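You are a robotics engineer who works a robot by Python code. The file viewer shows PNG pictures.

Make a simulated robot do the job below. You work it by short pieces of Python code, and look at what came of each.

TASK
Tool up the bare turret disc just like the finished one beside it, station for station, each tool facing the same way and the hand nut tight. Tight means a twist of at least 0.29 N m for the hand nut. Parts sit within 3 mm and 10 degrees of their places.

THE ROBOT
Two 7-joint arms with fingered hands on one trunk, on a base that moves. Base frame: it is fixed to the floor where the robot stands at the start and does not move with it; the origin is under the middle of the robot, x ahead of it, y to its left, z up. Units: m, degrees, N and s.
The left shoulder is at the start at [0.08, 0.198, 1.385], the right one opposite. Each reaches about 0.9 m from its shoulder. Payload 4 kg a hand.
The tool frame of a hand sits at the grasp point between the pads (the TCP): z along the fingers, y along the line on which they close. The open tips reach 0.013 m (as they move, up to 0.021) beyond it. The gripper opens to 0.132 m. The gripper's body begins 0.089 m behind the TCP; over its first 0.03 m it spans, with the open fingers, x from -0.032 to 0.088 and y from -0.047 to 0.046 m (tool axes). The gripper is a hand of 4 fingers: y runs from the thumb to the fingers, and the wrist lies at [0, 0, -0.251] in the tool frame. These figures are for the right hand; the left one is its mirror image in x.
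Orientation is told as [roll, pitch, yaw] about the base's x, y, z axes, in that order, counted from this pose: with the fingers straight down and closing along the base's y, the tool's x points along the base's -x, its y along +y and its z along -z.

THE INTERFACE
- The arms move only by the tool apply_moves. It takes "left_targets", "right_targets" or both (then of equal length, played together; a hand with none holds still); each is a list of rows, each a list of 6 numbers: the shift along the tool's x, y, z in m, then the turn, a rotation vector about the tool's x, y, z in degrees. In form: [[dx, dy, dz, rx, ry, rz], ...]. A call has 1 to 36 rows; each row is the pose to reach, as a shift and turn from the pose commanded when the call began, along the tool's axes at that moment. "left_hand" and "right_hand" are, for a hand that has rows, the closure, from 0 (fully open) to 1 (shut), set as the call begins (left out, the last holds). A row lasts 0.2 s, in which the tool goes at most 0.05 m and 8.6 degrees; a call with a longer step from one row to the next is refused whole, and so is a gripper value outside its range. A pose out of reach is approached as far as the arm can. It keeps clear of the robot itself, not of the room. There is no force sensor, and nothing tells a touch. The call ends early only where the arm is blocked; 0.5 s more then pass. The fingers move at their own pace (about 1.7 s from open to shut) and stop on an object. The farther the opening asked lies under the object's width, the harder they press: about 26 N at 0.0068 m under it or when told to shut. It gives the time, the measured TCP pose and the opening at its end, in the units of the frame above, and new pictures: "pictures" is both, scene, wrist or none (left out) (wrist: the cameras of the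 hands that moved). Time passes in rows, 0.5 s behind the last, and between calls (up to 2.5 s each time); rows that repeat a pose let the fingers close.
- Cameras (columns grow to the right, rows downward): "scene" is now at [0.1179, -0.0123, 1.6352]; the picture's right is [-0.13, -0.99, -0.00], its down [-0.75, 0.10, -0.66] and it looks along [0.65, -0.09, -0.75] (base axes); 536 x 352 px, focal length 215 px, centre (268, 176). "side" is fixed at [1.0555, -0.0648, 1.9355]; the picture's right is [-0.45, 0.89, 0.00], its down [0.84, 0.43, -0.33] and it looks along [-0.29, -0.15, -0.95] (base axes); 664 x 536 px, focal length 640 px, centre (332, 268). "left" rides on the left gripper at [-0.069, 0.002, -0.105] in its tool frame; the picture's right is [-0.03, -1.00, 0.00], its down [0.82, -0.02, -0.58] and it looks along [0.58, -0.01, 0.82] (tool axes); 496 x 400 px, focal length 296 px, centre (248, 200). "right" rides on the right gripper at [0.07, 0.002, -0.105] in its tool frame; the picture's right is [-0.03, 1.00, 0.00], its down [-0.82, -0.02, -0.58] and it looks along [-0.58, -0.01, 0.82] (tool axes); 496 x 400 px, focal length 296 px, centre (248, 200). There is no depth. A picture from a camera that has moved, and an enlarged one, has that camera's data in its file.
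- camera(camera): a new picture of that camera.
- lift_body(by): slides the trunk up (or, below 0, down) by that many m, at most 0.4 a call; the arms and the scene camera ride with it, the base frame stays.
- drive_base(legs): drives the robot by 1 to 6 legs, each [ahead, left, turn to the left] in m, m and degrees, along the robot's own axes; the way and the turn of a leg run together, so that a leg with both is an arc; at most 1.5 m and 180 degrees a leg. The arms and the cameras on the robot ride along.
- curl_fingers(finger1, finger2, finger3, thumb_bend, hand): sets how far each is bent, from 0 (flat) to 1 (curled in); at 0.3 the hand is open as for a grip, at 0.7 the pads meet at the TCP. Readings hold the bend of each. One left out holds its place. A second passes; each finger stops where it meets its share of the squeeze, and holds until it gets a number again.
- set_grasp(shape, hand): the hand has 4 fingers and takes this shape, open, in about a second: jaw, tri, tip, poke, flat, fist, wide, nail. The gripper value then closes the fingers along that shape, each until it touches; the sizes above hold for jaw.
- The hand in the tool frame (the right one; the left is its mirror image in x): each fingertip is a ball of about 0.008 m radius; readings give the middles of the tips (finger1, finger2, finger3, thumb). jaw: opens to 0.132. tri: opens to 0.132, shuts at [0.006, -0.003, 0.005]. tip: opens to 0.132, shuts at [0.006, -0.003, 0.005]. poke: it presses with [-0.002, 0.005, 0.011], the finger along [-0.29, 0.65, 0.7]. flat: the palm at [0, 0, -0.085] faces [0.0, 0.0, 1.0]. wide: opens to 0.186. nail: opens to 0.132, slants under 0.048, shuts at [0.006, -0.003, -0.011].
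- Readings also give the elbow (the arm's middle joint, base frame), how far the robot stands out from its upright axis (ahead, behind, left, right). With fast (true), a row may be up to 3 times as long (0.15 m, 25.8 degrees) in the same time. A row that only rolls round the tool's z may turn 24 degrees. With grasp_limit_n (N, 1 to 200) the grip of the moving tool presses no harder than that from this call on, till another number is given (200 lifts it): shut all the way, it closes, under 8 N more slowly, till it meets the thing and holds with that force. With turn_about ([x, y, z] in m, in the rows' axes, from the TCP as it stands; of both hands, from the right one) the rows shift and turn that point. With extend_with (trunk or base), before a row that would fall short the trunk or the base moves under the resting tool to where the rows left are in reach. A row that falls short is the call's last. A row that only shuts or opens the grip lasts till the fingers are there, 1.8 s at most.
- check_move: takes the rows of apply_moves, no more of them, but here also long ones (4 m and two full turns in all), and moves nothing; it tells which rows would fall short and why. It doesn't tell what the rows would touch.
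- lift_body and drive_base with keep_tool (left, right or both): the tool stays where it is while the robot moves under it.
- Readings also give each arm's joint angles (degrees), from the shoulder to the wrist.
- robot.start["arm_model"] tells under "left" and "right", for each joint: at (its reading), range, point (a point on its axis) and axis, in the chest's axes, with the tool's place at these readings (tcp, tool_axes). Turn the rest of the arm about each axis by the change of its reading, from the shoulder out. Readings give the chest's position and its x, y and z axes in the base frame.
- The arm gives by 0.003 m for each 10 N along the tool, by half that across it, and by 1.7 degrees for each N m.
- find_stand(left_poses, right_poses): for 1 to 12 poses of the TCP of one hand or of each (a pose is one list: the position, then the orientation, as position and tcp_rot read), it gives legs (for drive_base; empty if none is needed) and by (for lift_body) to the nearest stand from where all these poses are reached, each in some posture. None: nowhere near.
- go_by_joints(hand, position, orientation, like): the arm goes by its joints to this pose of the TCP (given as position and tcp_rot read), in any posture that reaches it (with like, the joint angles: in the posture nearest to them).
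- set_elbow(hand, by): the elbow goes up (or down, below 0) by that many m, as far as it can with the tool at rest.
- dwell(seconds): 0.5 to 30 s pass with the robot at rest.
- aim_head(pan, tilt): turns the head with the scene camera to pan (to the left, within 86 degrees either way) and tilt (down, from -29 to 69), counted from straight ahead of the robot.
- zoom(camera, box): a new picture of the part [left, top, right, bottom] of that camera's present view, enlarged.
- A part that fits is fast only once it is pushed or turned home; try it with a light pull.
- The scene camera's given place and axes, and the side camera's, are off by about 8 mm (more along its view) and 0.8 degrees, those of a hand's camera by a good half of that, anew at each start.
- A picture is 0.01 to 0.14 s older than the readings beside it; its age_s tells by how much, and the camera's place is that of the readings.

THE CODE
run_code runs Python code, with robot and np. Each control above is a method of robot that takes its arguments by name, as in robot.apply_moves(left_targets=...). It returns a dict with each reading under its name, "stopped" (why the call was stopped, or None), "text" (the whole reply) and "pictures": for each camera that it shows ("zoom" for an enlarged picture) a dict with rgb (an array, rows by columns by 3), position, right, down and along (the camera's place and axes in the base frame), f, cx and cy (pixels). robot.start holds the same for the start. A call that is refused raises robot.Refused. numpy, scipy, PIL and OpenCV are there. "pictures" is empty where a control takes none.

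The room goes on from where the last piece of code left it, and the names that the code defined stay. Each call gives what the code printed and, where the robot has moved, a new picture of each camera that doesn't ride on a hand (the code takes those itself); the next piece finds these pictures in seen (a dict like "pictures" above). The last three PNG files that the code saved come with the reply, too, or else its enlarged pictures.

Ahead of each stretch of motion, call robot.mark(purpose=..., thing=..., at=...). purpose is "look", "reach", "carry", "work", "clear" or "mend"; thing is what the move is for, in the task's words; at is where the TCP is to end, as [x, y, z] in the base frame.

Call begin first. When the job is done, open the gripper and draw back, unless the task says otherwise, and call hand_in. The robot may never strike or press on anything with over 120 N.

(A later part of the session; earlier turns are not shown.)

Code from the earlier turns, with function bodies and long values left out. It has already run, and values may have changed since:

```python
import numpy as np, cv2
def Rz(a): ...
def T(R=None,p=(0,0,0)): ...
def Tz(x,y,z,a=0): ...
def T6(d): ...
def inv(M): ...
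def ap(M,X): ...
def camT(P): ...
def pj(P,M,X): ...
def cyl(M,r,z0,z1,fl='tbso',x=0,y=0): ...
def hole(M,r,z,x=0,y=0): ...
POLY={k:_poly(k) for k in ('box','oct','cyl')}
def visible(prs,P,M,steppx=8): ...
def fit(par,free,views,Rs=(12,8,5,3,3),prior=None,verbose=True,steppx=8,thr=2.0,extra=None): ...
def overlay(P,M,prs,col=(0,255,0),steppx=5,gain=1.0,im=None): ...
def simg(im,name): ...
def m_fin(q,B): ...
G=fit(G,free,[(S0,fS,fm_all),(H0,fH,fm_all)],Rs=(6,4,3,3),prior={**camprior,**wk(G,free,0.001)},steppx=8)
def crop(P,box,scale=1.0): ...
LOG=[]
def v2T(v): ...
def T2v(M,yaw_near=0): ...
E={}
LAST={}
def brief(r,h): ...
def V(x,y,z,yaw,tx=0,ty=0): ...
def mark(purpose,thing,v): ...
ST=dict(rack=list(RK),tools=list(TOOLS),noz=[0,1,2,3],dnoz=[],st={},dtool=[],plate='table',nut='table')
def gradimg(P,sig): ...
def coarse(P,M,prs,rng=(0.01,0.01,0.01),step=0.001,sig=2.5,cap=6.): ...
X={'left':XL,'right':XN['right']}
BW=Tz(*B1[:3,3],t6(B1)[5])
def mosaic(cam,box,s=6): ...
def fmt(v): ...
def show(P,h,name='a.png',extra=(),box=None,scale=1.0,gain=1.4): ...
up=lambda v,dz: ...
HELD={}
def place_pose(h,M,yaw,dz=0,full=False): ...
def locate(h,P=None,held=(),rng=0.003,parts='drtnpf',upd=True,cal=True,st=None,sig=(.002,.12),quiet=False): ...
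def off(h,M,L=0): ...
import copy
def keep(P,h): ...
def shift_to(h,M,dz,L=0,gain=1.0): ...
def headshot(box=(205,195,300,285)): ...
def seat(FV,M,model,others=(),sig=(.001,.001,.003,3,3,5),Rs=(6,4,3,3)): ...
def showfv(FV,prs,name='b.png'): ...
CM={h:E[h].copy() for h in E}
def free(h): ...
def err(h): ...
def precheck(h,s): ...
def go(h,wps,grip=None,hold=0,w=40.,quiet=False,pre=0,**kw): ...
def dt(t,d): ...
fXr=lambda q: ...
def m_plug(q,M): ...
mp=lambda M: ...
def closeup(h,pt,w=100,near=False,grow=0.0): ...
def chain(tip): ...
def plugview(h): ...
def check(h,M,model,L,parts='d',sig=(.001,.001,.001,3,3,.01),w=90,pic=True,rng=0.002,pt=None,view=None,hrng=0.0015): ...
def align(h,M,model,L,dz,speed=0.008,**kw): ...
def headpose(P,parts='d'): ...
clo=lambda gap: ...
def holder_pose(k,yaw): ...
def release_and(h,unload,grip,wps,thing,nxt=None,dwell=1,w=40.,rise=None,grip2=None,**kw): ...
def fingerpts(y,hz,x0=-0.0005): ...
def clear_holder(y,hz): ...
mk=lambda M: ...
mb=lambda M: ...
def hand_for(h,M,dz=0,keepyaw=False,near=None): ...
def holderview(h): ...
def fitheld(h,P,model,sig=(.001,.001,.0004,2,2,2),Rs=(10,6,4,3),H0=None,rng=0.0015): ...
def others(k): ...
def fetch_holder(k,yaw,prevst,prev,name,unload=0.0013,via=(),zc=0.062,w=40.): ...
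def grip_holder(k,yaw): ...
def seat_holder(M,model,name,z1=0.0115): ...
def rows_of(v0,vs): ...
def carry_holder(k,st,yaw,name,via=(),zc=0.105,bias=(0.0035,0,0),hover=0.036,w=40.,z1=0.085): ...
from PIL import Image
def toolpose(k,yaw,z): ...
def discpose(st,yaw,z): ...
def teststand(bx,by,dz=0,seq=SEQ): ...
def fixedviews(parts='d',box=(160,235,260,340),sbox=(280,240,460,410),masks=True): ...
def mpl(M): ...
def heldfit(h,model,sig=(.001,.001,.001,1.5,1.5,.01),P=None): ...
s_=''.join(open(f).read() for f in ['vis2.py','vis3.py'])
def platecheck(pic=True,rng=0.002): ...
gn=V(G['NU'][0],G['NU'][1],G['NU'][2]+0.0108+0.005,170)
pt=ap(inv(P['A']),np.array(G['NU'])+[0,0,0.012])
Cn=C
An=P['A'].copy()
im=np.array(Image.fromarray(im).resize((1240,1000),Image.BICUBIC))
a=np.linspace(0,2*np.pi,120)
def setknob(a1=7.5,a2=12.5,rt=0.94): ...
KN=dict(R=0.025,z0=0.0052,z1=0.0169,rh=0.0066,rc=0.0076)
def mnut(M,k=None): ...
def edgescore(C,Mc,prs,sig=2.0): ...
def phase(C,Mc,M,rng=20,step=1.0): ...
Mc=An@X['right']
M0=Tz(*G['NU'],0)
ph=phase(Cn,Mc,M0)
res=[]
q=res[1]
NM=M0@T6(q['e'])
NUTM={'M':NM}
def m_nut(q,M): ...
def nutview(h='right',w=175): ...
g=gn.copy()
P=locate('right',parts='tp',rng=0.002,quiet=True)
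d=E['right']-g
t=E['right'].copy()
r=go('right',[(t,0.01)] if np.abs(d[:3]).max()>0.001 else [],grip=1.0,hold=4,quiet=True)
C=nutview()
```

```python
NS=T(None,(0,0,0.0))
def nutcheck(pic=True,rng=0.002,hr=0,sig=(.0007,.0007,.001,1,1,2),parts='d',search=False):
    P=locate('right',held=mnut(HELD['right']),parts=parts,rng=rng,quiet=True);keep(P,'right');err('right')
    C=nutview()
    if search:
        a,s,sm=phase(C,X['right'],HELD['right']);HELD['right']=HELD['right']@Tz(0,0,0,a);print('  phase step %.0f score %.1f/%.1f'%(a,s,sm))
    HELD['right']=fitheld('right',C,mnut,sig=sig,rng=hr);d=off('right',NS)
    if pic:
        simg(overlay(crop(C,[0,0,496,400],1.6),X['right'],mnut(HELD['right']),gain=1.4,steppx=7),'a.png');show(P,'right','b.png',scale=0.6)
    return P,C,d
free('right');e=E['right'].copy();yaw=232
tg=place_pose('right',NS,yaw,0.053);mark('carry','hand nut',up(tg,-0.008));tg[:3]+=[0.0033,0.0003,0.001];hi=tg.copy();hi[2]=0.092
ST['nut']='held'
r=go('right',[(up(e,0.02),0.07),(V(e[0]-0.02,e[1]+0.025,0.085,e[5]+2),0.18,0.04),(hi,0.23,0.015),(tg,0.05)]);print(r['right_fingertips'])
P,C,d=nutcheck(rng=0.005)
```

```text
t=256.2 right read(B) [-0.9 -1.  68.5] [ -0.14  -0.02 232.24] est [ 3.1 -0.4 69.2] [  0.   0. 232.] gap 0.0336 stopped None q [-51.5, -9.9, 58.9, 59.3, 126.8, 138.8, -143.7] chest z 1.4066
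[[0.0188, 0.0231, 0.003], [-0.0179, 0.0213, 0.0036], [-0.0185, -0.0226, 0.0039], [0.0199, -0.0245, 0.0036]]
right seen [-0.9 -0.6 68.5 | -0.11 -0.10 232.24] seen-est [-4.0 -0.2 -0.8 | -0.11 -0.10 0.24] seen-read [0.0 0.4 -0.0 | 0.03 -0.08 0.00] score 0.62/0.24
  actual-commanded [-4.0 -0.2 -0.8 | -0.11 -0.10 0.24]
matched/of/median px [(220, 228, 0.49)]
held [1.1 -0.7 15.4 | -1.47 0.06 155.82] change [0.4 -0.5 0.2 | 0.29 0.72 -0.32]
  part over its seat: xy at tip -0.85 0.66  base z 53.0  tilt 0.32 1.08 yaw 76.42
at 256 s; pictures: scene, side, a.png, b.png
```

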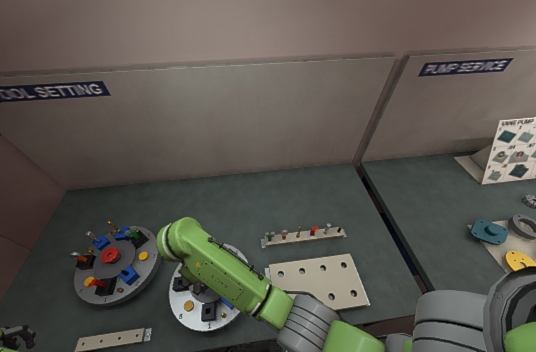

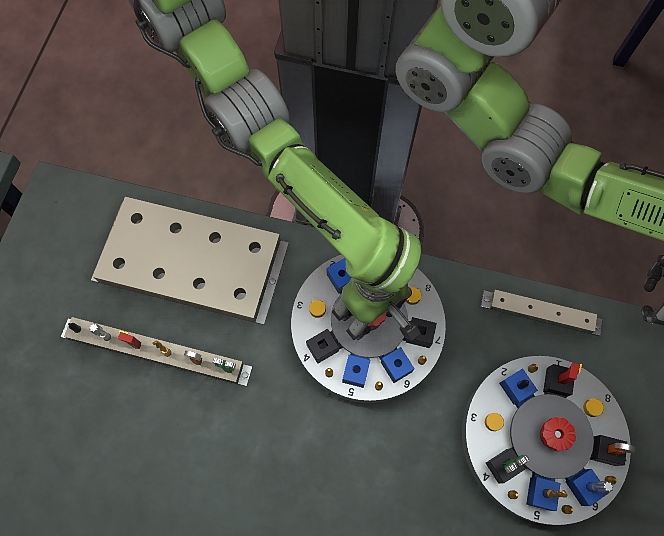

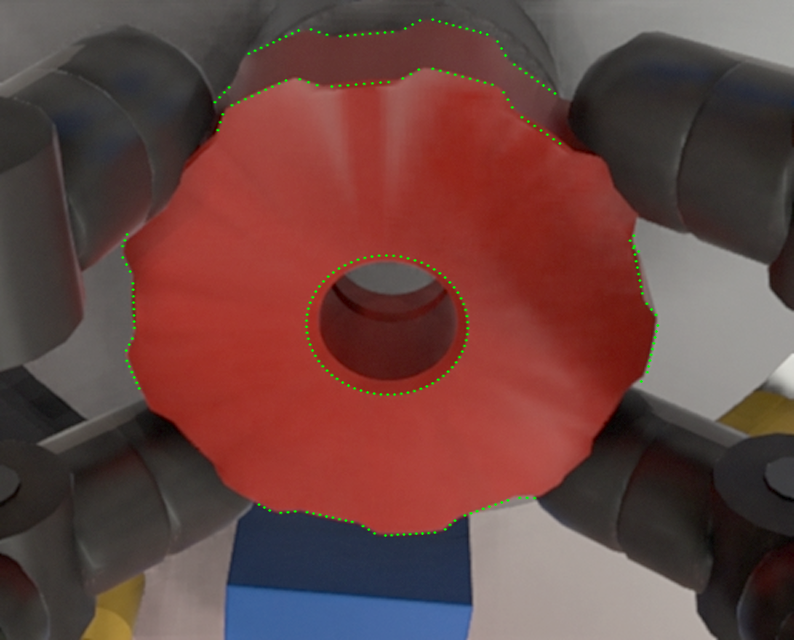

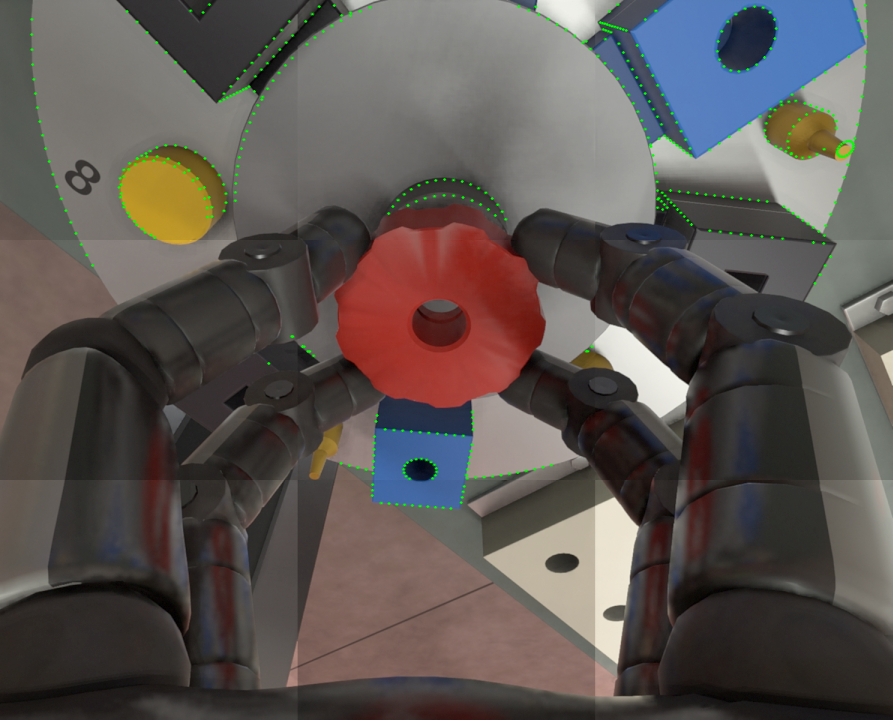

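```python
r=go('right',[(shift_to('right',NS,0.048),0.012)],quiet=True)
P,C,d=nutcheck(pic=False)
if np.hypot(*d[:2])<0.0009:
    r=go('right',[(shift_to('right',NS,0.0425),0.01)],quiet=True)
    P,C,d=nutcheck()
print(r['right_fingertips'])
```

```text
right seen [0.5 -1.3 63.0 | -0.11 -0.10 232.23] seen-est [0.6 0.0 -0.4 | -0.00 0.00 -0.01] seen-read [1.7 1.1 -0.1 | 0.03 -0.08 -0.01] score 0.66/0.40
  actual-commanded [-3.4 -0.2 -1.2 | -0.11 -0.10 0.23]
matched/of/median px [(210, 227, 0.52)]
held [1.0 -0.8 15.7 | -1.31 0.12 155.76] change [-0.1 -0.0 0.3 | -0.06 -0.10 0.06]
  part over its seat: xy at tip 0.54 -0.08  base z 47.4  tilt 0.23 1.00 yaw 76.47
right seen [-0.2 -1.4 59.6 | 0.05 -0.10 232.24] seen-est [-0.2 -0.2 1.4 | 0.16 -0.01 0.01] seen-read [1.2 0.3 -0.7 | 0.05 -0.10 0.00] score 0.67/0.38
  actual-commanded [-3.6 -0.4 0.3 | 0.05 -0.10 0.24]
matched/of/median px [(199, 218, 0.55)]
held [0.9 -0.8 15.6 | -0.43 -0.13 155.84] change [-0.0 -0.0 -0.0 | 0.05 -0.66 -0.08]
  part over its seat: xy at tip -0.23 -0.16  base z 44.0  tilt 0.11 0.19 yaw 76.40
[[0.0188, 0.0231, 0.003], [-0.0179, 0.0213, 0.0036], [-0.0185, -0.0226, 0.0039], [0.0192, -0.0221, 0.0037]]
at 259 s; pictures: scene, side, a.png, b.png
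```

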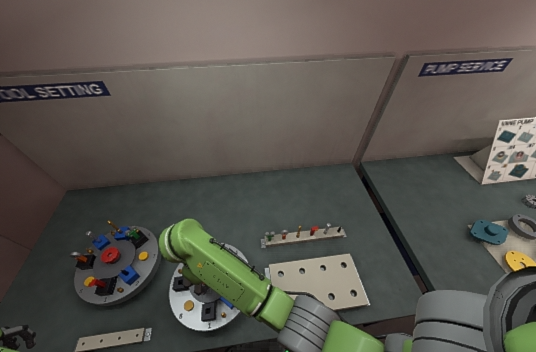

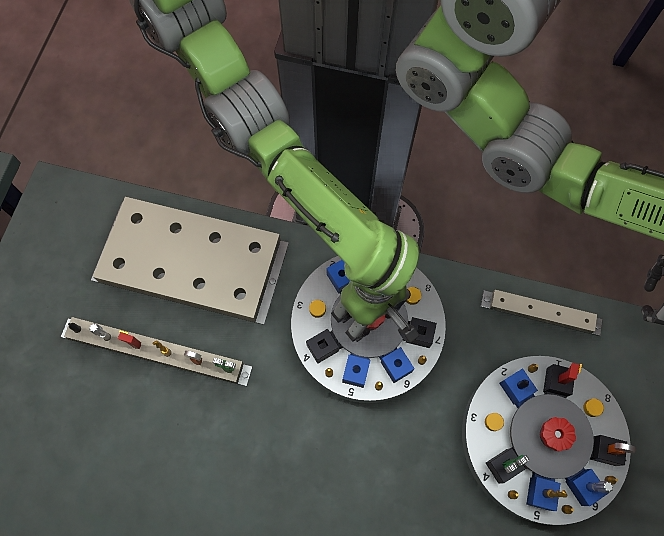

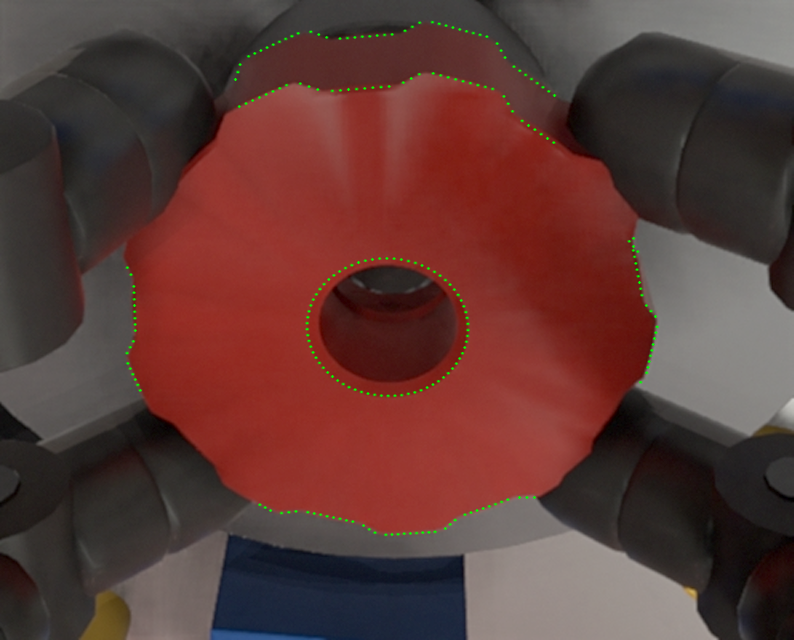

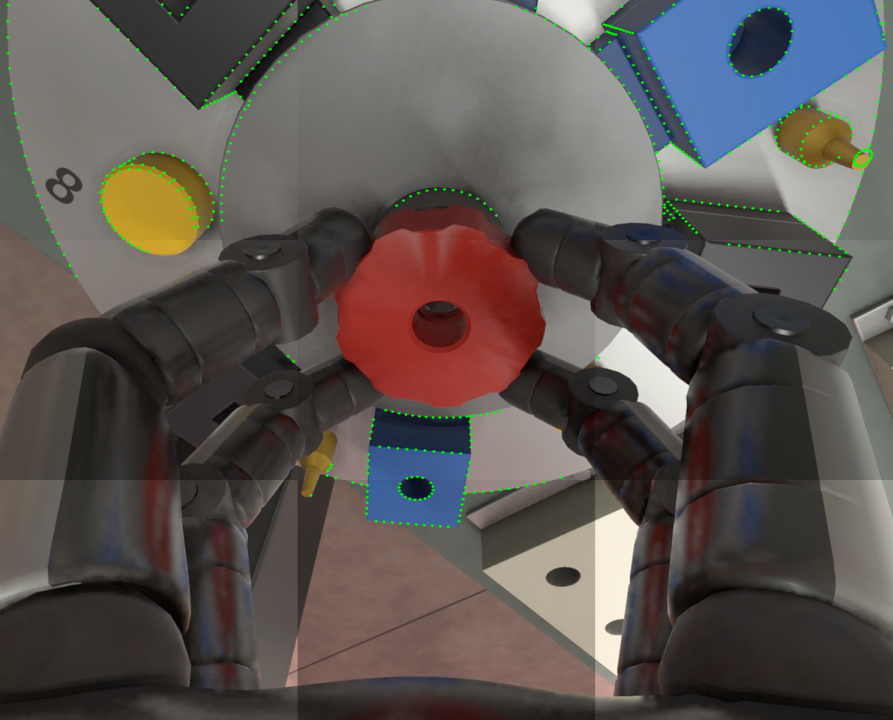

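```python
def ramp(total,w,ta=0.4):
    Tt=abs(total)/w;ta=min(ta,Tt);n=max(1,int(np.ceil((Tt+ta)/0.2-1e-6)));tt=np.arange(1,n+1)/n*(Tt+ta)
    return np.where(tt<ta,tt**2/(2*ta),np.where(tt>Tt,Tt-(Tt+ta-tt)**2/(2*ta),tt-ta/2))/Tt
def roll(ang,dz=0,w=90.,p=(0,0),grip=None,pre=0,hold=0,dxy=(0,0),h='right',quiet=False,**kw):
    """turn clockwise (seen from above) by ang about the tool-frame point p, sinking by dz; dxy: a shift in the bench frame"""
    f=np.r_[np.zeros(pre),ramp(ang,w),np.ones(hold)];p=np.r_[p[0],p[1],0];sh=v2T(CM[h])[:3,:3].T@np.r_[dxy[0],dxy[1],0]
    rows=[[round(float(x),6) for x in np.r_[p-Rz(ang*s)@p+[0,0,dz*s]+sh*s,0,0,ang*s]] for s in f]
    a={h+'_targets':rows}
    if grip is not None: a[h+'_hand']=float(grip)
    r=robot.apply_moves(**a,**kw);LOG.append(r);LAST['r']=r;D=T6(np.array(rows[-1]))
    E[h]=T2v(v2T(E[h])@D,E[h][5]-ang);CM[h]=T2v(v2T(CM[h])@D,CM[h][5]-ang)
    if r['stopped'] or 'short' in r['text']: print('!!!',r['text']);raise RuntimeError('stopped')
    if not quiet: brief(r,h)
    return r
r=roll(120,dz=0.0008,w=60,p=HELD['right'][:2,3])
P,C,d=nutcheck();print(r['right_fingertips'])
```

```text
t=261.7 right read(B) [-3.1  0.6 59.2] [ -0.24  -0.21 112.34] est [-1.4  0.4 58.8] [  0.05  -0.1  112.24] gap 0.0336 stopped None q [-51.6, -0.5, 37.4, 75.9, 119.7, 147.9, -30.8] chest z 1.4061
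right seen [-1.3 1.0 58.8 | -0.17 -0.22 112.37] seen-est [0.1 0.6 0.0 | -0.22 -0.11 0.13] seen-read [1.9 0.4 -0.3 | 0.07 -0.01 0.03] score 0.66/0.37
  actual-commanded [-3.5 0.2 0.3 | -0.17 -0.22 0.37]
matched/of/median px [(198, 216, 0.58)]
held [1.0 -0.6 15.6 | -0.31 -0.03 155.46] change [0.1 0.2 -0.1 | -0.09 -0.07 0.38]
  part over its seat: xy at tip -0.22 0.20  base z 43.3  tilt -0.11 -0.03 yaw -43.09
[[0.0188, 0.0231, 0.003], [-0.0179, 0.0213, 0.0036], [-0.0185, -0.0226, 0.0039], [0.0192, -0.0221, 0.0037]]
at 262 s; pictures: scene, side, a.png, b.png
```

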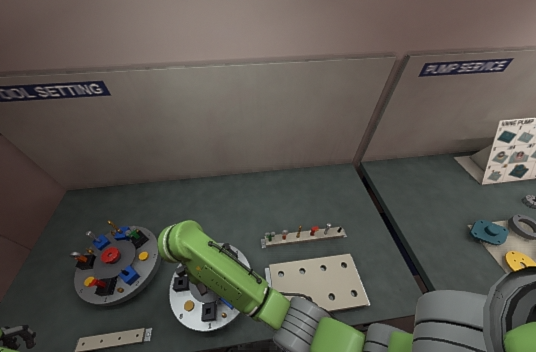

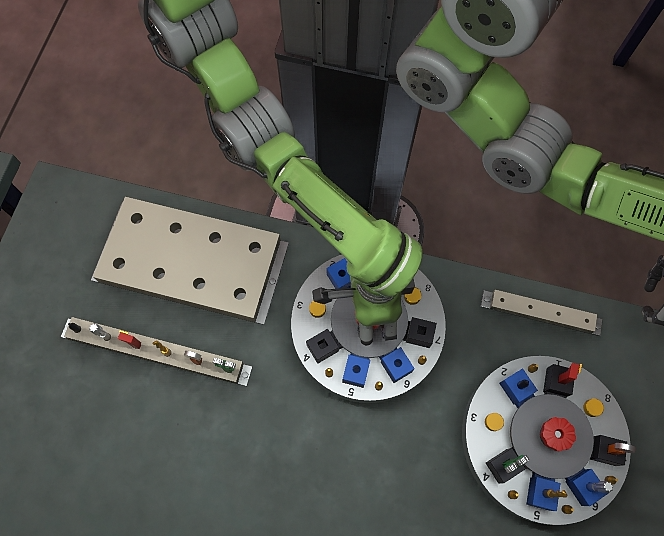

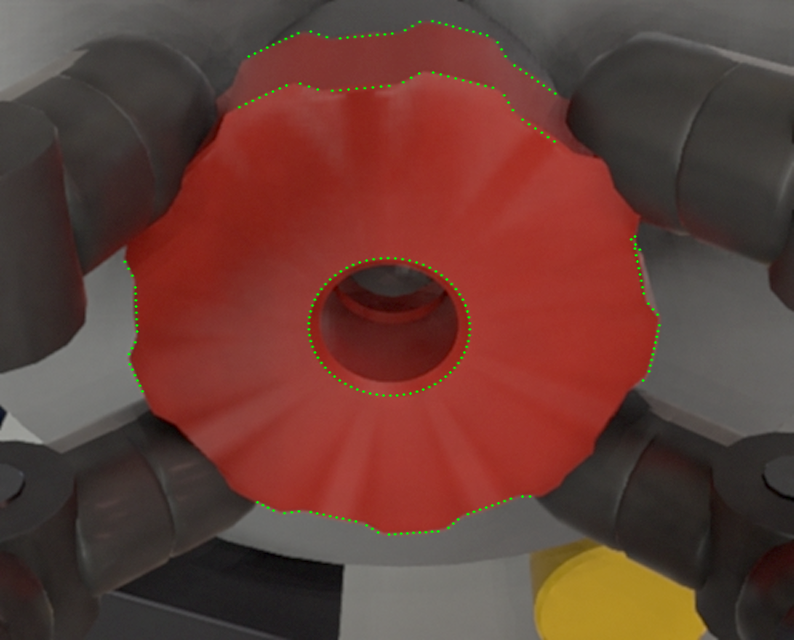

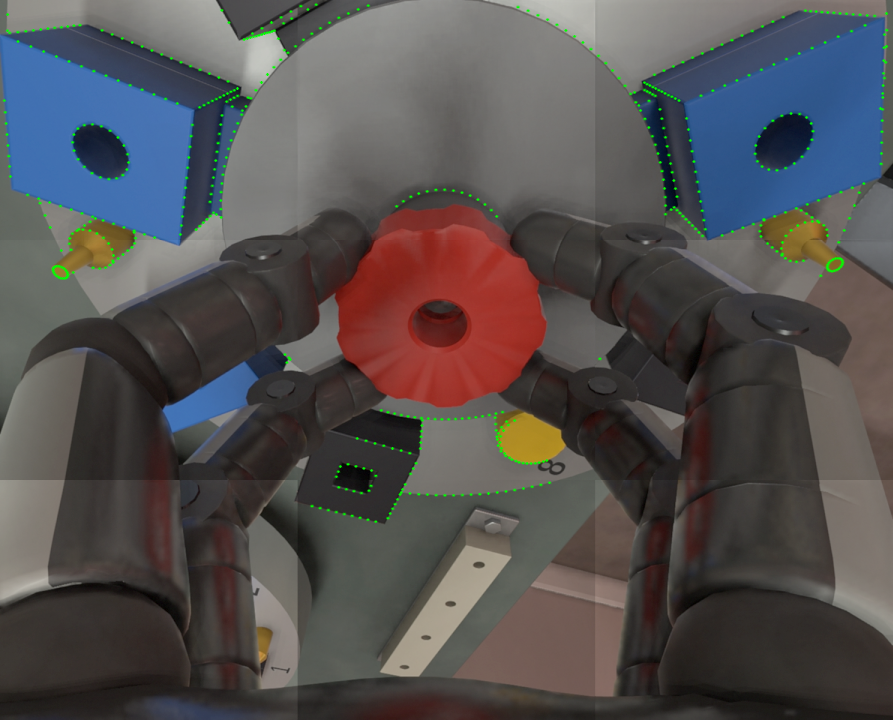

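```python
print([l for l in r['text'].split('\n') if 'allow' in l])
r=roll(192,dz=0.0011,w=90,p=HELD['right'][:2,3])
P,C,d=nutcheck();print(r['right_fingertips']);print([l for l in r['text'].split('\n') if 'allow' in l])
```

```text
["right joints allow a turn about the tool's z of: [210.0, -160.0]"]
t=264.8 right read(B) [-0.4 -1.3 58. ] [  0.08   0.12 -79.96] est [ 0.5 -0.7 57.7] [ -0.17  -0.22 -79.63] gap 0.0338 stopped None q [-51.1, 16.3, 3.0, 98.5, 106.8, 163.0, 147.9] chest z 1.4066
right seen [0.4 -1.2 57.8 | 0.08 0.18 -79.88] seen-est [-0.1 -0.5 0.1 | 0.25 0.40 -0.25] seen-read [0.8 0.2 -0.1 | -0.00 0.06 0.08] score 0.64/0.40
  actual-commanded [-3.5 -0.3 0.4 | 0.08 0.18 0.12]
matched/of/median px [(201, 215, 0.52)]
held [0.9 -0.4 15.5 | -0.31 0.13 155.06] change [-0.1 0.2 -0.1 | -0.12 0.03 0.39]
  part over its seat: xy at tip -0.17 -0.28  base z 42.4  tilt 0.01 0.09 yaw 125.05
[[0.0188, 0.0231, 0.003], [-0.0179, 0.0213, 0.0036], [-0.0185, -0.0226, 0.0039], [0.0192, -0.0221, 0.0037]]
["right joints allow a turn about the tool's z of: [20.0, -350.0]"]
at 265 s; pictures: scene, side, a.png, b.png
```

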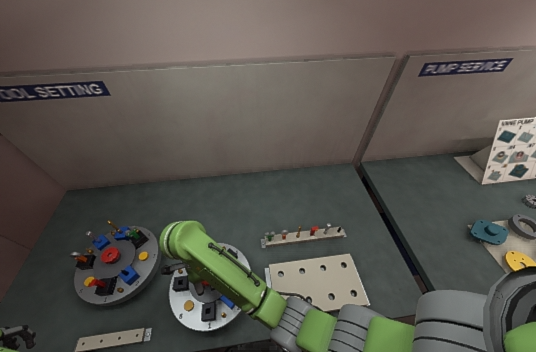

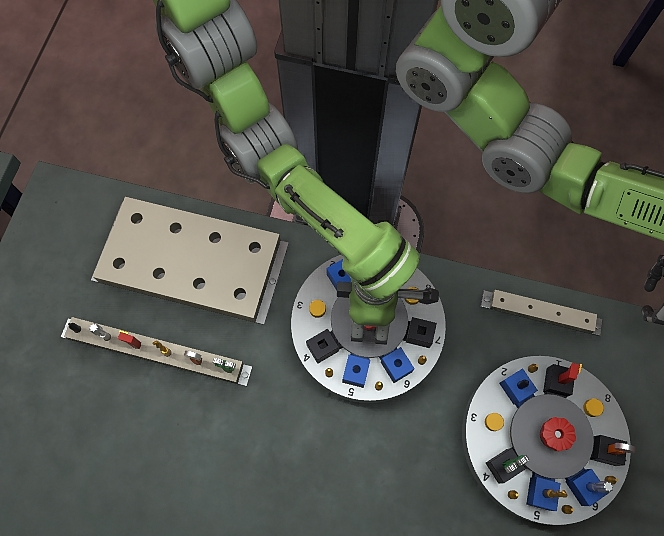

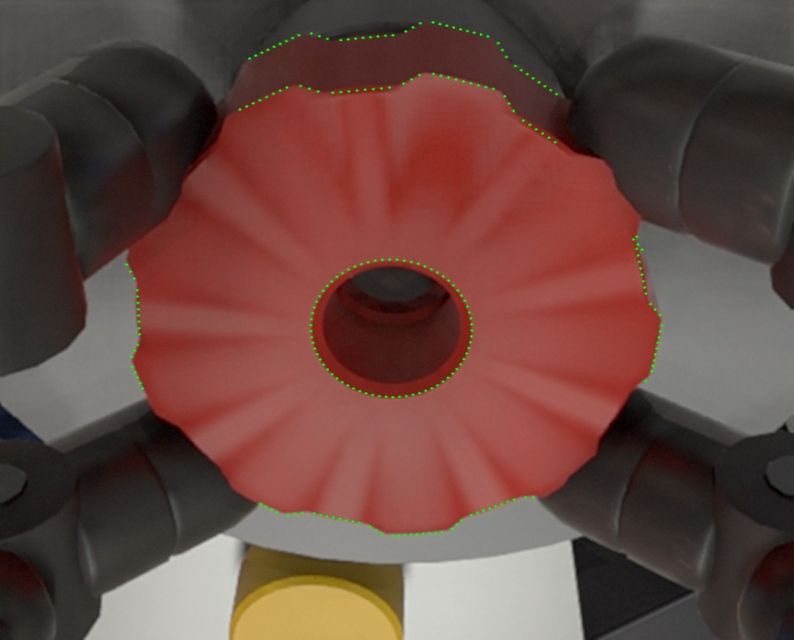

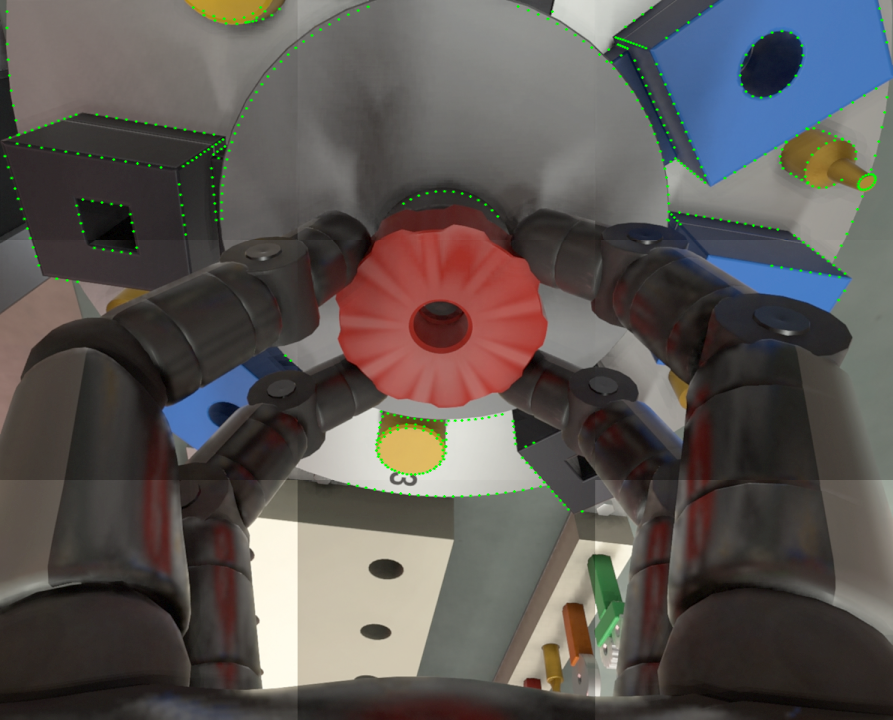

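```python
NUT={'M':v2T(E['right'])@HELD['right'],'turned':312.}
def nutsync():
    HELD['right']=inv(v2T(E['right']))@NUT['M']
def windback(ang=320,unload=0.0,gap=0.050,w=110.):
    NUT['M']=v2T(E['right'])@HELD['right'];mark('work','hand nut',V(0,0,E['right'][2],0))
    e=E['right'].copy();zt=NUT['M'][2,3]+0.0158
    # the aim is eased by the press that was on the nut, so that the hand itself stays level with the rim
    f=np.r_[0,0,ramp(ang,w)];rows=[];sh=v2T(CM['right'])[:3,:3].T@np.r_[-e[0],-e[1],zt-e[2]]
    for s in f: rows.append([round(float(x),6) for x in np.r_[sh*min(1,s*4)+[0,0,-unload],0,0,-ang*s]])
    r=robot.apply_moves(right_targets=rows,right_hand=clo(gap));LOG.append(r);LAST['r']=r;D=T6(np.array(rows[-1]))
    E['right']=T2v(v2T(E['right'])@D,e[5]+ang);E['right'][2]-=unload;CM['right']=T2v(v2T(CM['right'])@D,CM['right'][5]+ang)
    if r['stopped'] or 'short' in r['text']: print('!!!',r['text']);raise RuntimeError('stopped')
    brief(r,'right');nutsync();return r
r=windback(320,unload=0.0012)
P,C,d=nutcheck(hr=0.001,search=True);print([l for l in r['text'].split('\n') if 'allow' in l])
```

```text
t=269.1 right read(B) [-0.   0.8 57.9] [ -0.12   0.19 240.54] est [ 0.  -0.  58.2] [  0.08   0.18 240.12] gap 0.0503 stopped None q [-51.3, -9.7, 59.1, 57.0, 129.3, 135.5, -149.8] chest z 1.4066
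right seen [0.5 0.6 58.5 | -0.14 0.08 240.57] seen-est [0.5 0.6 0.3 | -0.22 -0.10 0.45] seen-read [0.5 -0.3 0.6 | -0.02 -0.10 0.03] score 0.68/0.41
  actual-commanded [-3.0 0.2 -0.5 | -0.14 0.08 0.57]
  phase step 0 score 7.1/5.5
matched/of/median px [(304, 322, 0.57)]
held [-0.9 -0.3 16.0 | 0.13 0.01 115.68] change [-0.6 -0.3 0.2 | -0.02 -0.33 -0.62]
  part over its seat: xy at tip -0.19 -0.12  base z 42.5  tilt 0.08 0.03 yaw 124.88
["right joints allow a turn about the tool's z of: [340.0, -30.0]"]
at 269 s; pictures: scene, side, a.png, b.png
```

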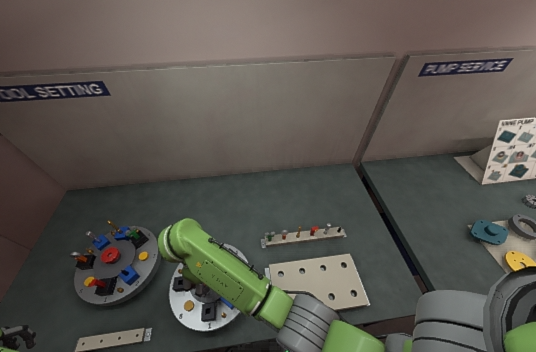

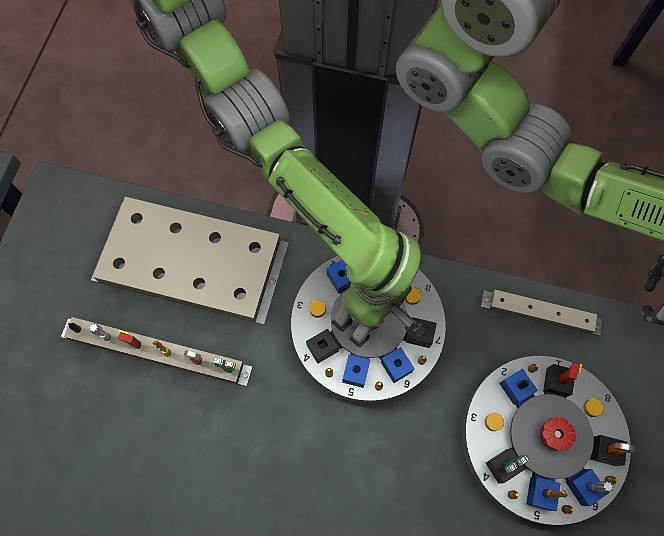

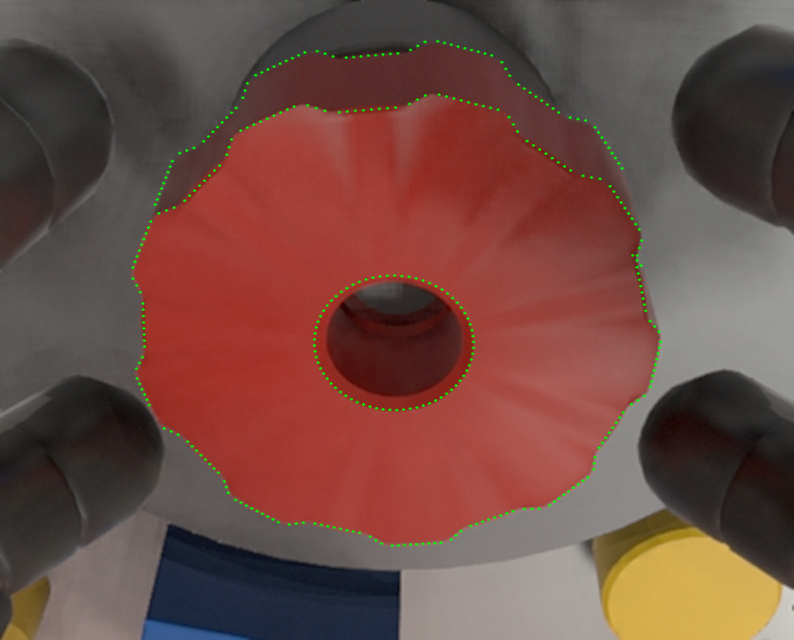

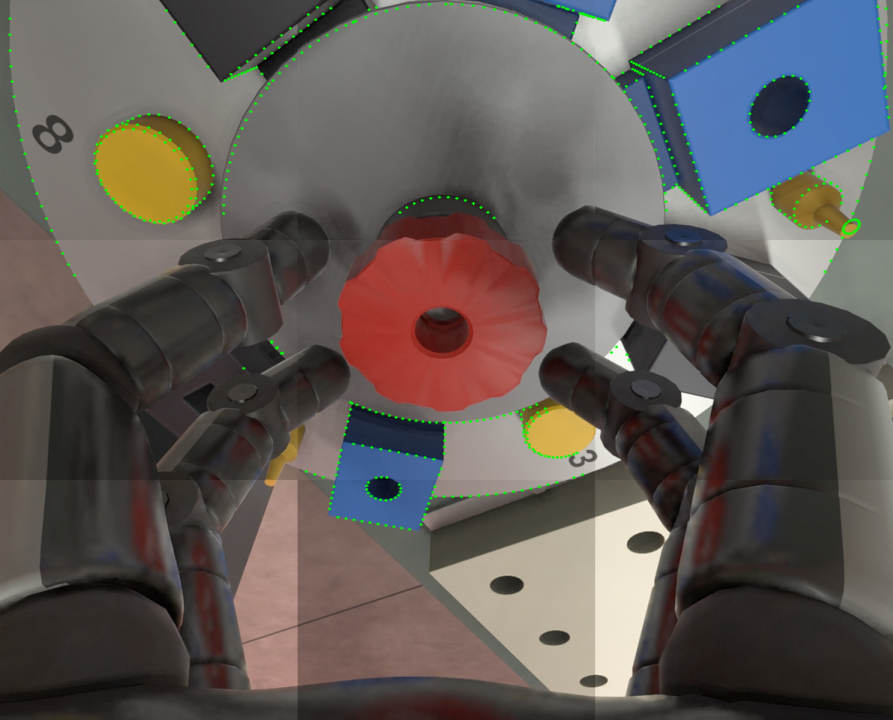

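```python
i=s_.find('def m_fin');print(s_[i:i+900])
Hf=headshot((65,215,165,310));Sf=mosaic('side',[455,345,645,535]);Sf['mask']=Sf['seam']
FM=Tz(*G['F']);ST0=copy.deepcopy(ST)
prsF=[p for p in m_fin(G,np.eye(4)) if p[0]!='knob']
FVf=[]
for Pp,M0 in ((Hf,inv(BW)@camT(Hf)@T6(G['dH'])),(Sf,inv(Tz(*G['D']))@camT(Sf)@T6(G['dS']))):
    if Pp is Hf:
        d,s,sm=coarse(Pp,M0,prsF,(0.009,0.009,0.006),0.001,sig=1.5);M0=T(None,-d)@M0
    sg=[.004]*3+[.2]*3 if Pp is Hf else [.0005]*3+[.02]*3
    q=fit(dict(e=np.zeros(6)),['e'],[(Pp,lambda q:M0@T6(q['e']),lambda q:prsF)],Rs=(5,3,3),prior={'e':(np.zeros(6),sg)},verbose=0.5)
    FVf.append((Pp,M0@T6(q['e'])))
M0=FM@Tz(0,0,0.0365);ph=phase(FVf[1][0],FVf[1][1],M0);print(ph)
e=seat(FVf,M0@Tz(0,0,0,ph[0]),mnut,(),sig=(.001,.001,.004,.5,.5,5));print('finished nut base',0.0365+e[2])
showfv(FVf,mnut(M0@Tz(0,0,0,ph[0])@T6(e))+prsF)
```

```text
matched/of/median px [(1001, 1030, 0.31)]
matched/of/median px [(2139, 2174, 0.19)]
(np.float64(5.0), np.float64(8.0), np.float64(7.261375672462481))
matched/of/median px [(137, 139, 0.24), (294, 294, 0.31)]
  off its seat by [-0.0 0.0 0.7 | -0.07 0.00 2.50]
finished nut base 0.037171386937577475
at 269 s; pictures: b.png
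```

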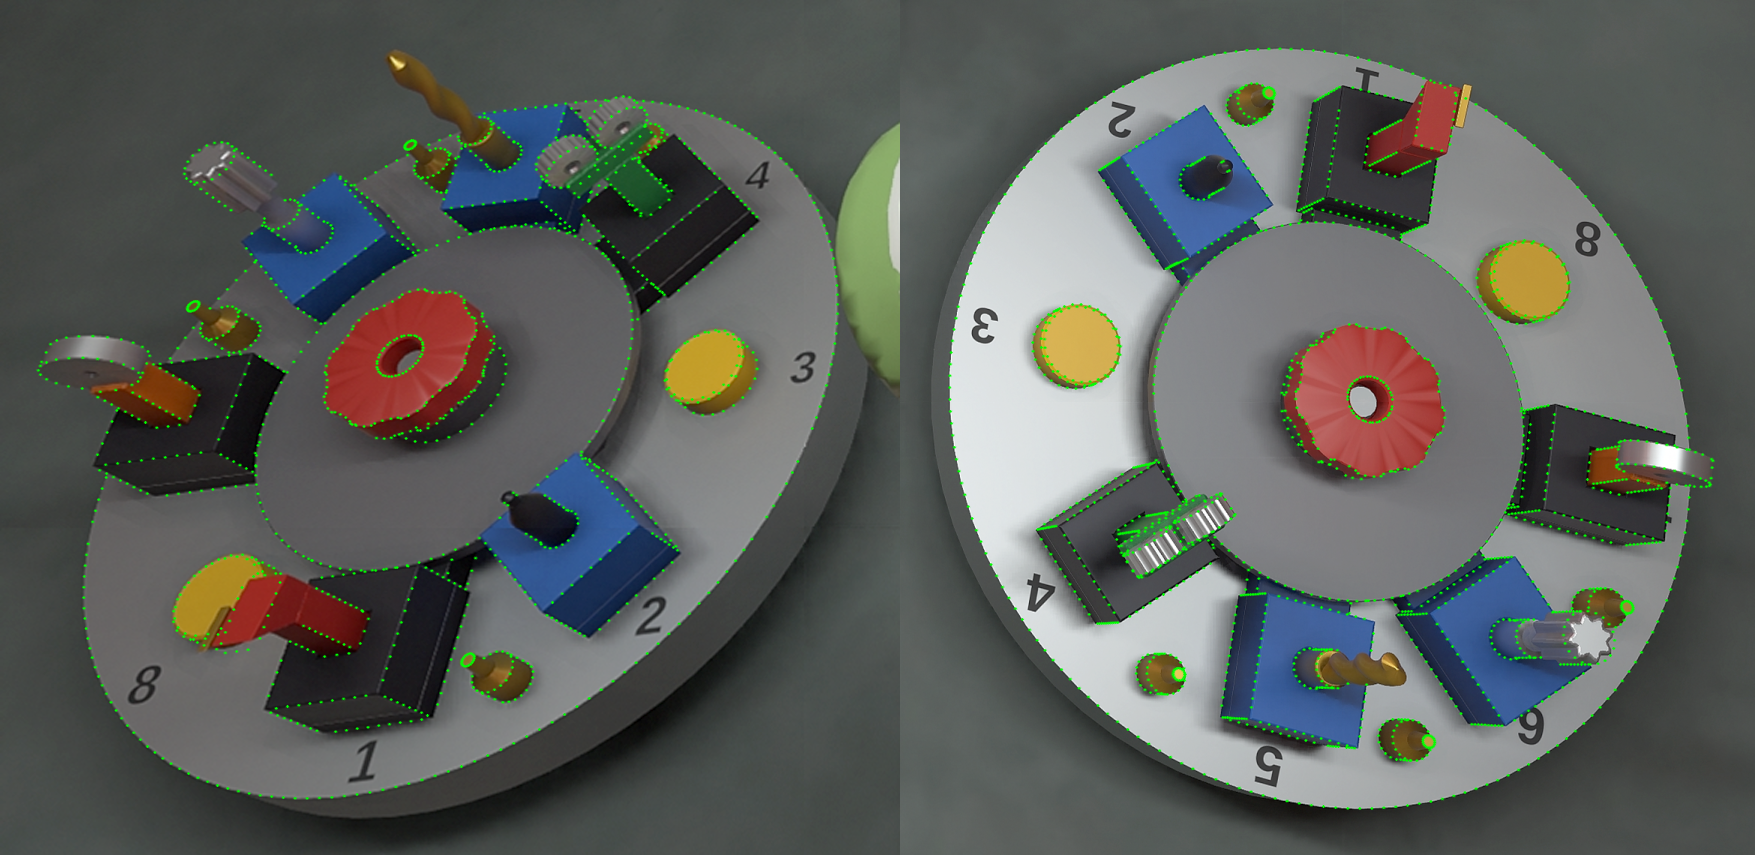

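```python
PITCH=0.00175;P0=np.array([0.0004,-0.0004])
def stroke(ang,w=110.,close=True,press=0.0004,hold=0):
    e=E['right'].copy();H=HELD['right'].copy();rows=[]
    p=P0 if close else H[:2,3];s0=np.r_[H[:2,3]-p,0];p=np.r_[p,0]
    if close: rows+=[np.r_[s0*k,0,0,0] for k in (0.5,1,1,1)]
    for s in np.r_[ramp(ang,w),np.ones(hold)]: rows.append(np.r_[s0+p-Rz(ang*s)@p+[0,0,(PITCH*ang/360+press)*s],0,0,ang*s])
    rows=[[round(float(x),6) for x in q] for q in rows]
    r=robot.apply_moves(right_targets=rows,**({'right_hand':1.0} if close else {}));LOG.append(r);LAST['r']=r;D=T6(np.array(rows[-1]))
    E['right']=T2v(v2T(e)@D,e[5]-ang);CM['right']=T2v(v2T(CM['right'])@D,CM['right'][5]-ang)
    HELD['right'][:2,3]=p[:2]
    if r['stopped'] or 'short' in r['text']: print('!!!',r['text']);raise RuntimeError('stopped')
    brief(r,'right');print(r['right_fingertips']);NUT['turned']+=ang;return r
mark('work','hand nut',V(0,0,0.0565,0))
r=stroke(320)
P,C,d=nutcheck(hr=0.001,search=True)
```

```text
t=274.7 right read(B) [-1.4 -1.7 56.6] [ -0.31   0.04 -79.46] est [ 0.3 -0.4 56.5] [ -0.14   0.08 -79.43] gap 0.0326 stopped None q [-51.3, 15.7, 4.2, 97.5, 107.7, 161.8, 148.8] chest z 1.4063
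[[0.0178, 0.0228, 0.0052], [-0.0183, 0.0215, 0.0043], [-0.0185, -0.022, 0.0049], [0.0205, -0.0223, 0.0039]]
right seen [0.3 -0.3 55.6 | -0.23 0.05 -79.52] seen-est [0.0 0.1 -0.9 | -0.09 -0.04 -0.09] seen-read [1.7 1.4 -1.0 | 0.08 0.00 -0.06] score 0.64/0.40
  actual-commanded [-3.0 0.3 -1.4 | -0.23 0.05 0.48]
  phase step 2 score 6.2/5.2
matched/of/median px [(212, 222, 0.55)]
held [0.2 -0.4 14.8 | 0.08 0.21 115.91] change [-0.2 -0.0 -1.2 | -0.12 0.14 -2.22]
  part over its seat: xy at tip -0.13 -0.30  base z 40.8  tilt -0.04 0.06 yaw 164.57
at 275 s; pictures: scene, side, a.png, b.png
```

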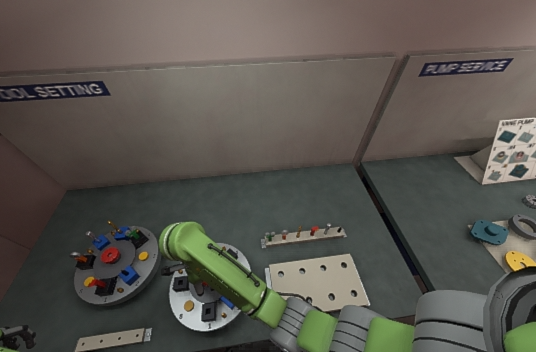

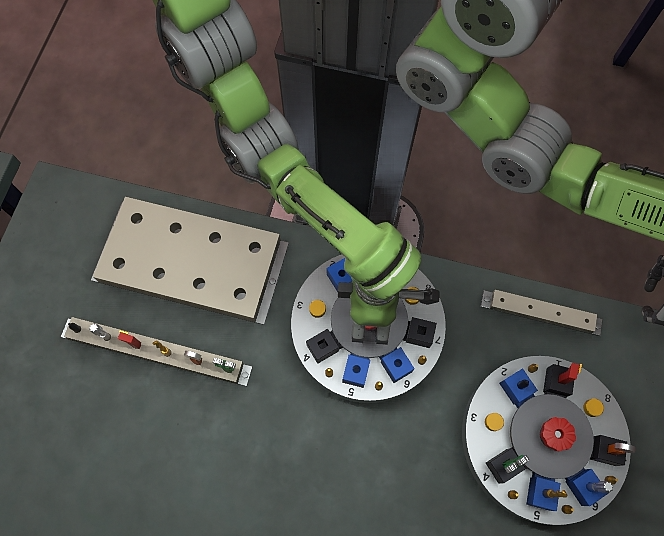

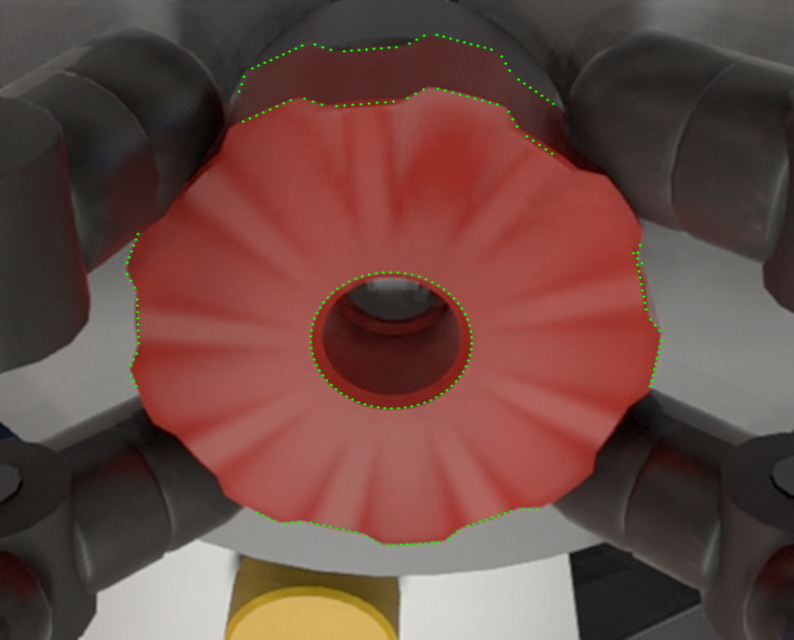

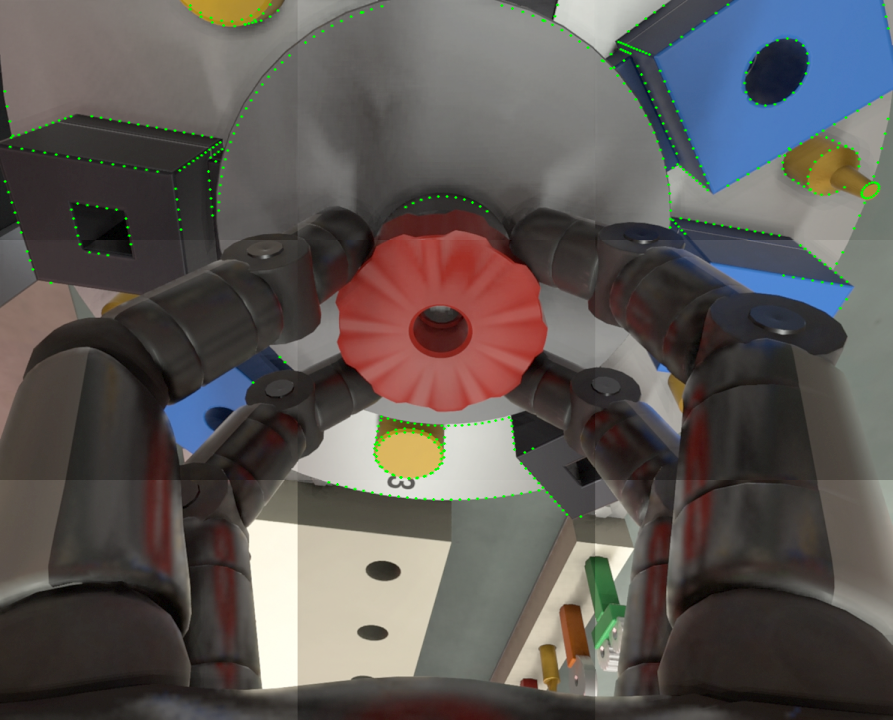

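```python
r=windback(320,unload=-0.0008)
P,C,d=nutcheck(hr=0.001,pic=False)
r=stroke(320,press=0.0006)
HELD['right'][2,3]-=0.001
P,C,d=nutcheck(hr=0.001)
```

```text
t=279.9 right read(B) [-0.  -1.1 57.7] [ -0.21   0.24 240.34] est [-0.  -0.  56.6] [ -0.23   0.05 240.48] gap 0.0516 stopped None q [-51.3, -10.2, 59.2, 57.2, 129.8, 135.0, -149.1] chest z 1.4063
right seen [-0.2 -0.5 56.4 | -0.30 0.12 240.16] seen-est [-0.2 -0.5 -0.3 | -0.06 0.07 -0.31] seen-read [-0.2 0.6 -1.3 | -0.08 -0.12 -0.17] score 0.67/0.40
  actual-commanded [-3.2 -0.2 -0.9 | -0.30 0.12 0.16]
matched/of/median px [(305, 323, 0.61)]
held [0.4 -0.2 15.5 | 0.16 0.12 75.61] change [0.6 -0.2 -0.3 | 0.00 -0.05 0.30]
  part over its seat: xy at tip -0.24 -0.20  base z 40.9  tilt 0.07 0.12 yaw 164.56
t=285.2 right read(B) [-0.7 -0.9 54.9] [ -0.13   0.18 -79.66] est [ 0.3 -0.5 54.2] [ -0.3    0.12 -79.84] gap 0.0332 stopped None q [-51.2, 15.2, 5.2, 96.7, 108.9, 160.7, 149.8] chest z 1.4063
[[0.0181, 0.0232, 0.0055], [-0.0181, 0.0231, 0.0041], [-0.0176, -0.0214, 0.0051], [0.0192, -0.023, 0.005]]
right seen [-0.1 -0.5 54.3 | -0.07 0.24 -79.62] seen-est [-0.4 -0.1 0.1 | 0.23 0.13 0.22] seen-read [0.6 0.4 -0.6 | 0.07 0.07 0.04] score 0.64/0.39
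  actual-commanded [-3.6 -0.3 -0.8 | -0.07 0.24 0.38]
matched/of/median px [(221, 222, 0.53)]
held [0.3 -0.0 14.9 | 0.11 0.25 75.41] change [-0.1 0.4 0.4 | -0.04 0.13 0.20]
  part over its seat: xy at tip -0.25 -0.19  base z 39.4  tilt 0.23 -0.19 yaw -155.03
at 285 s; pictures: scene, side, a.png, b.png
```

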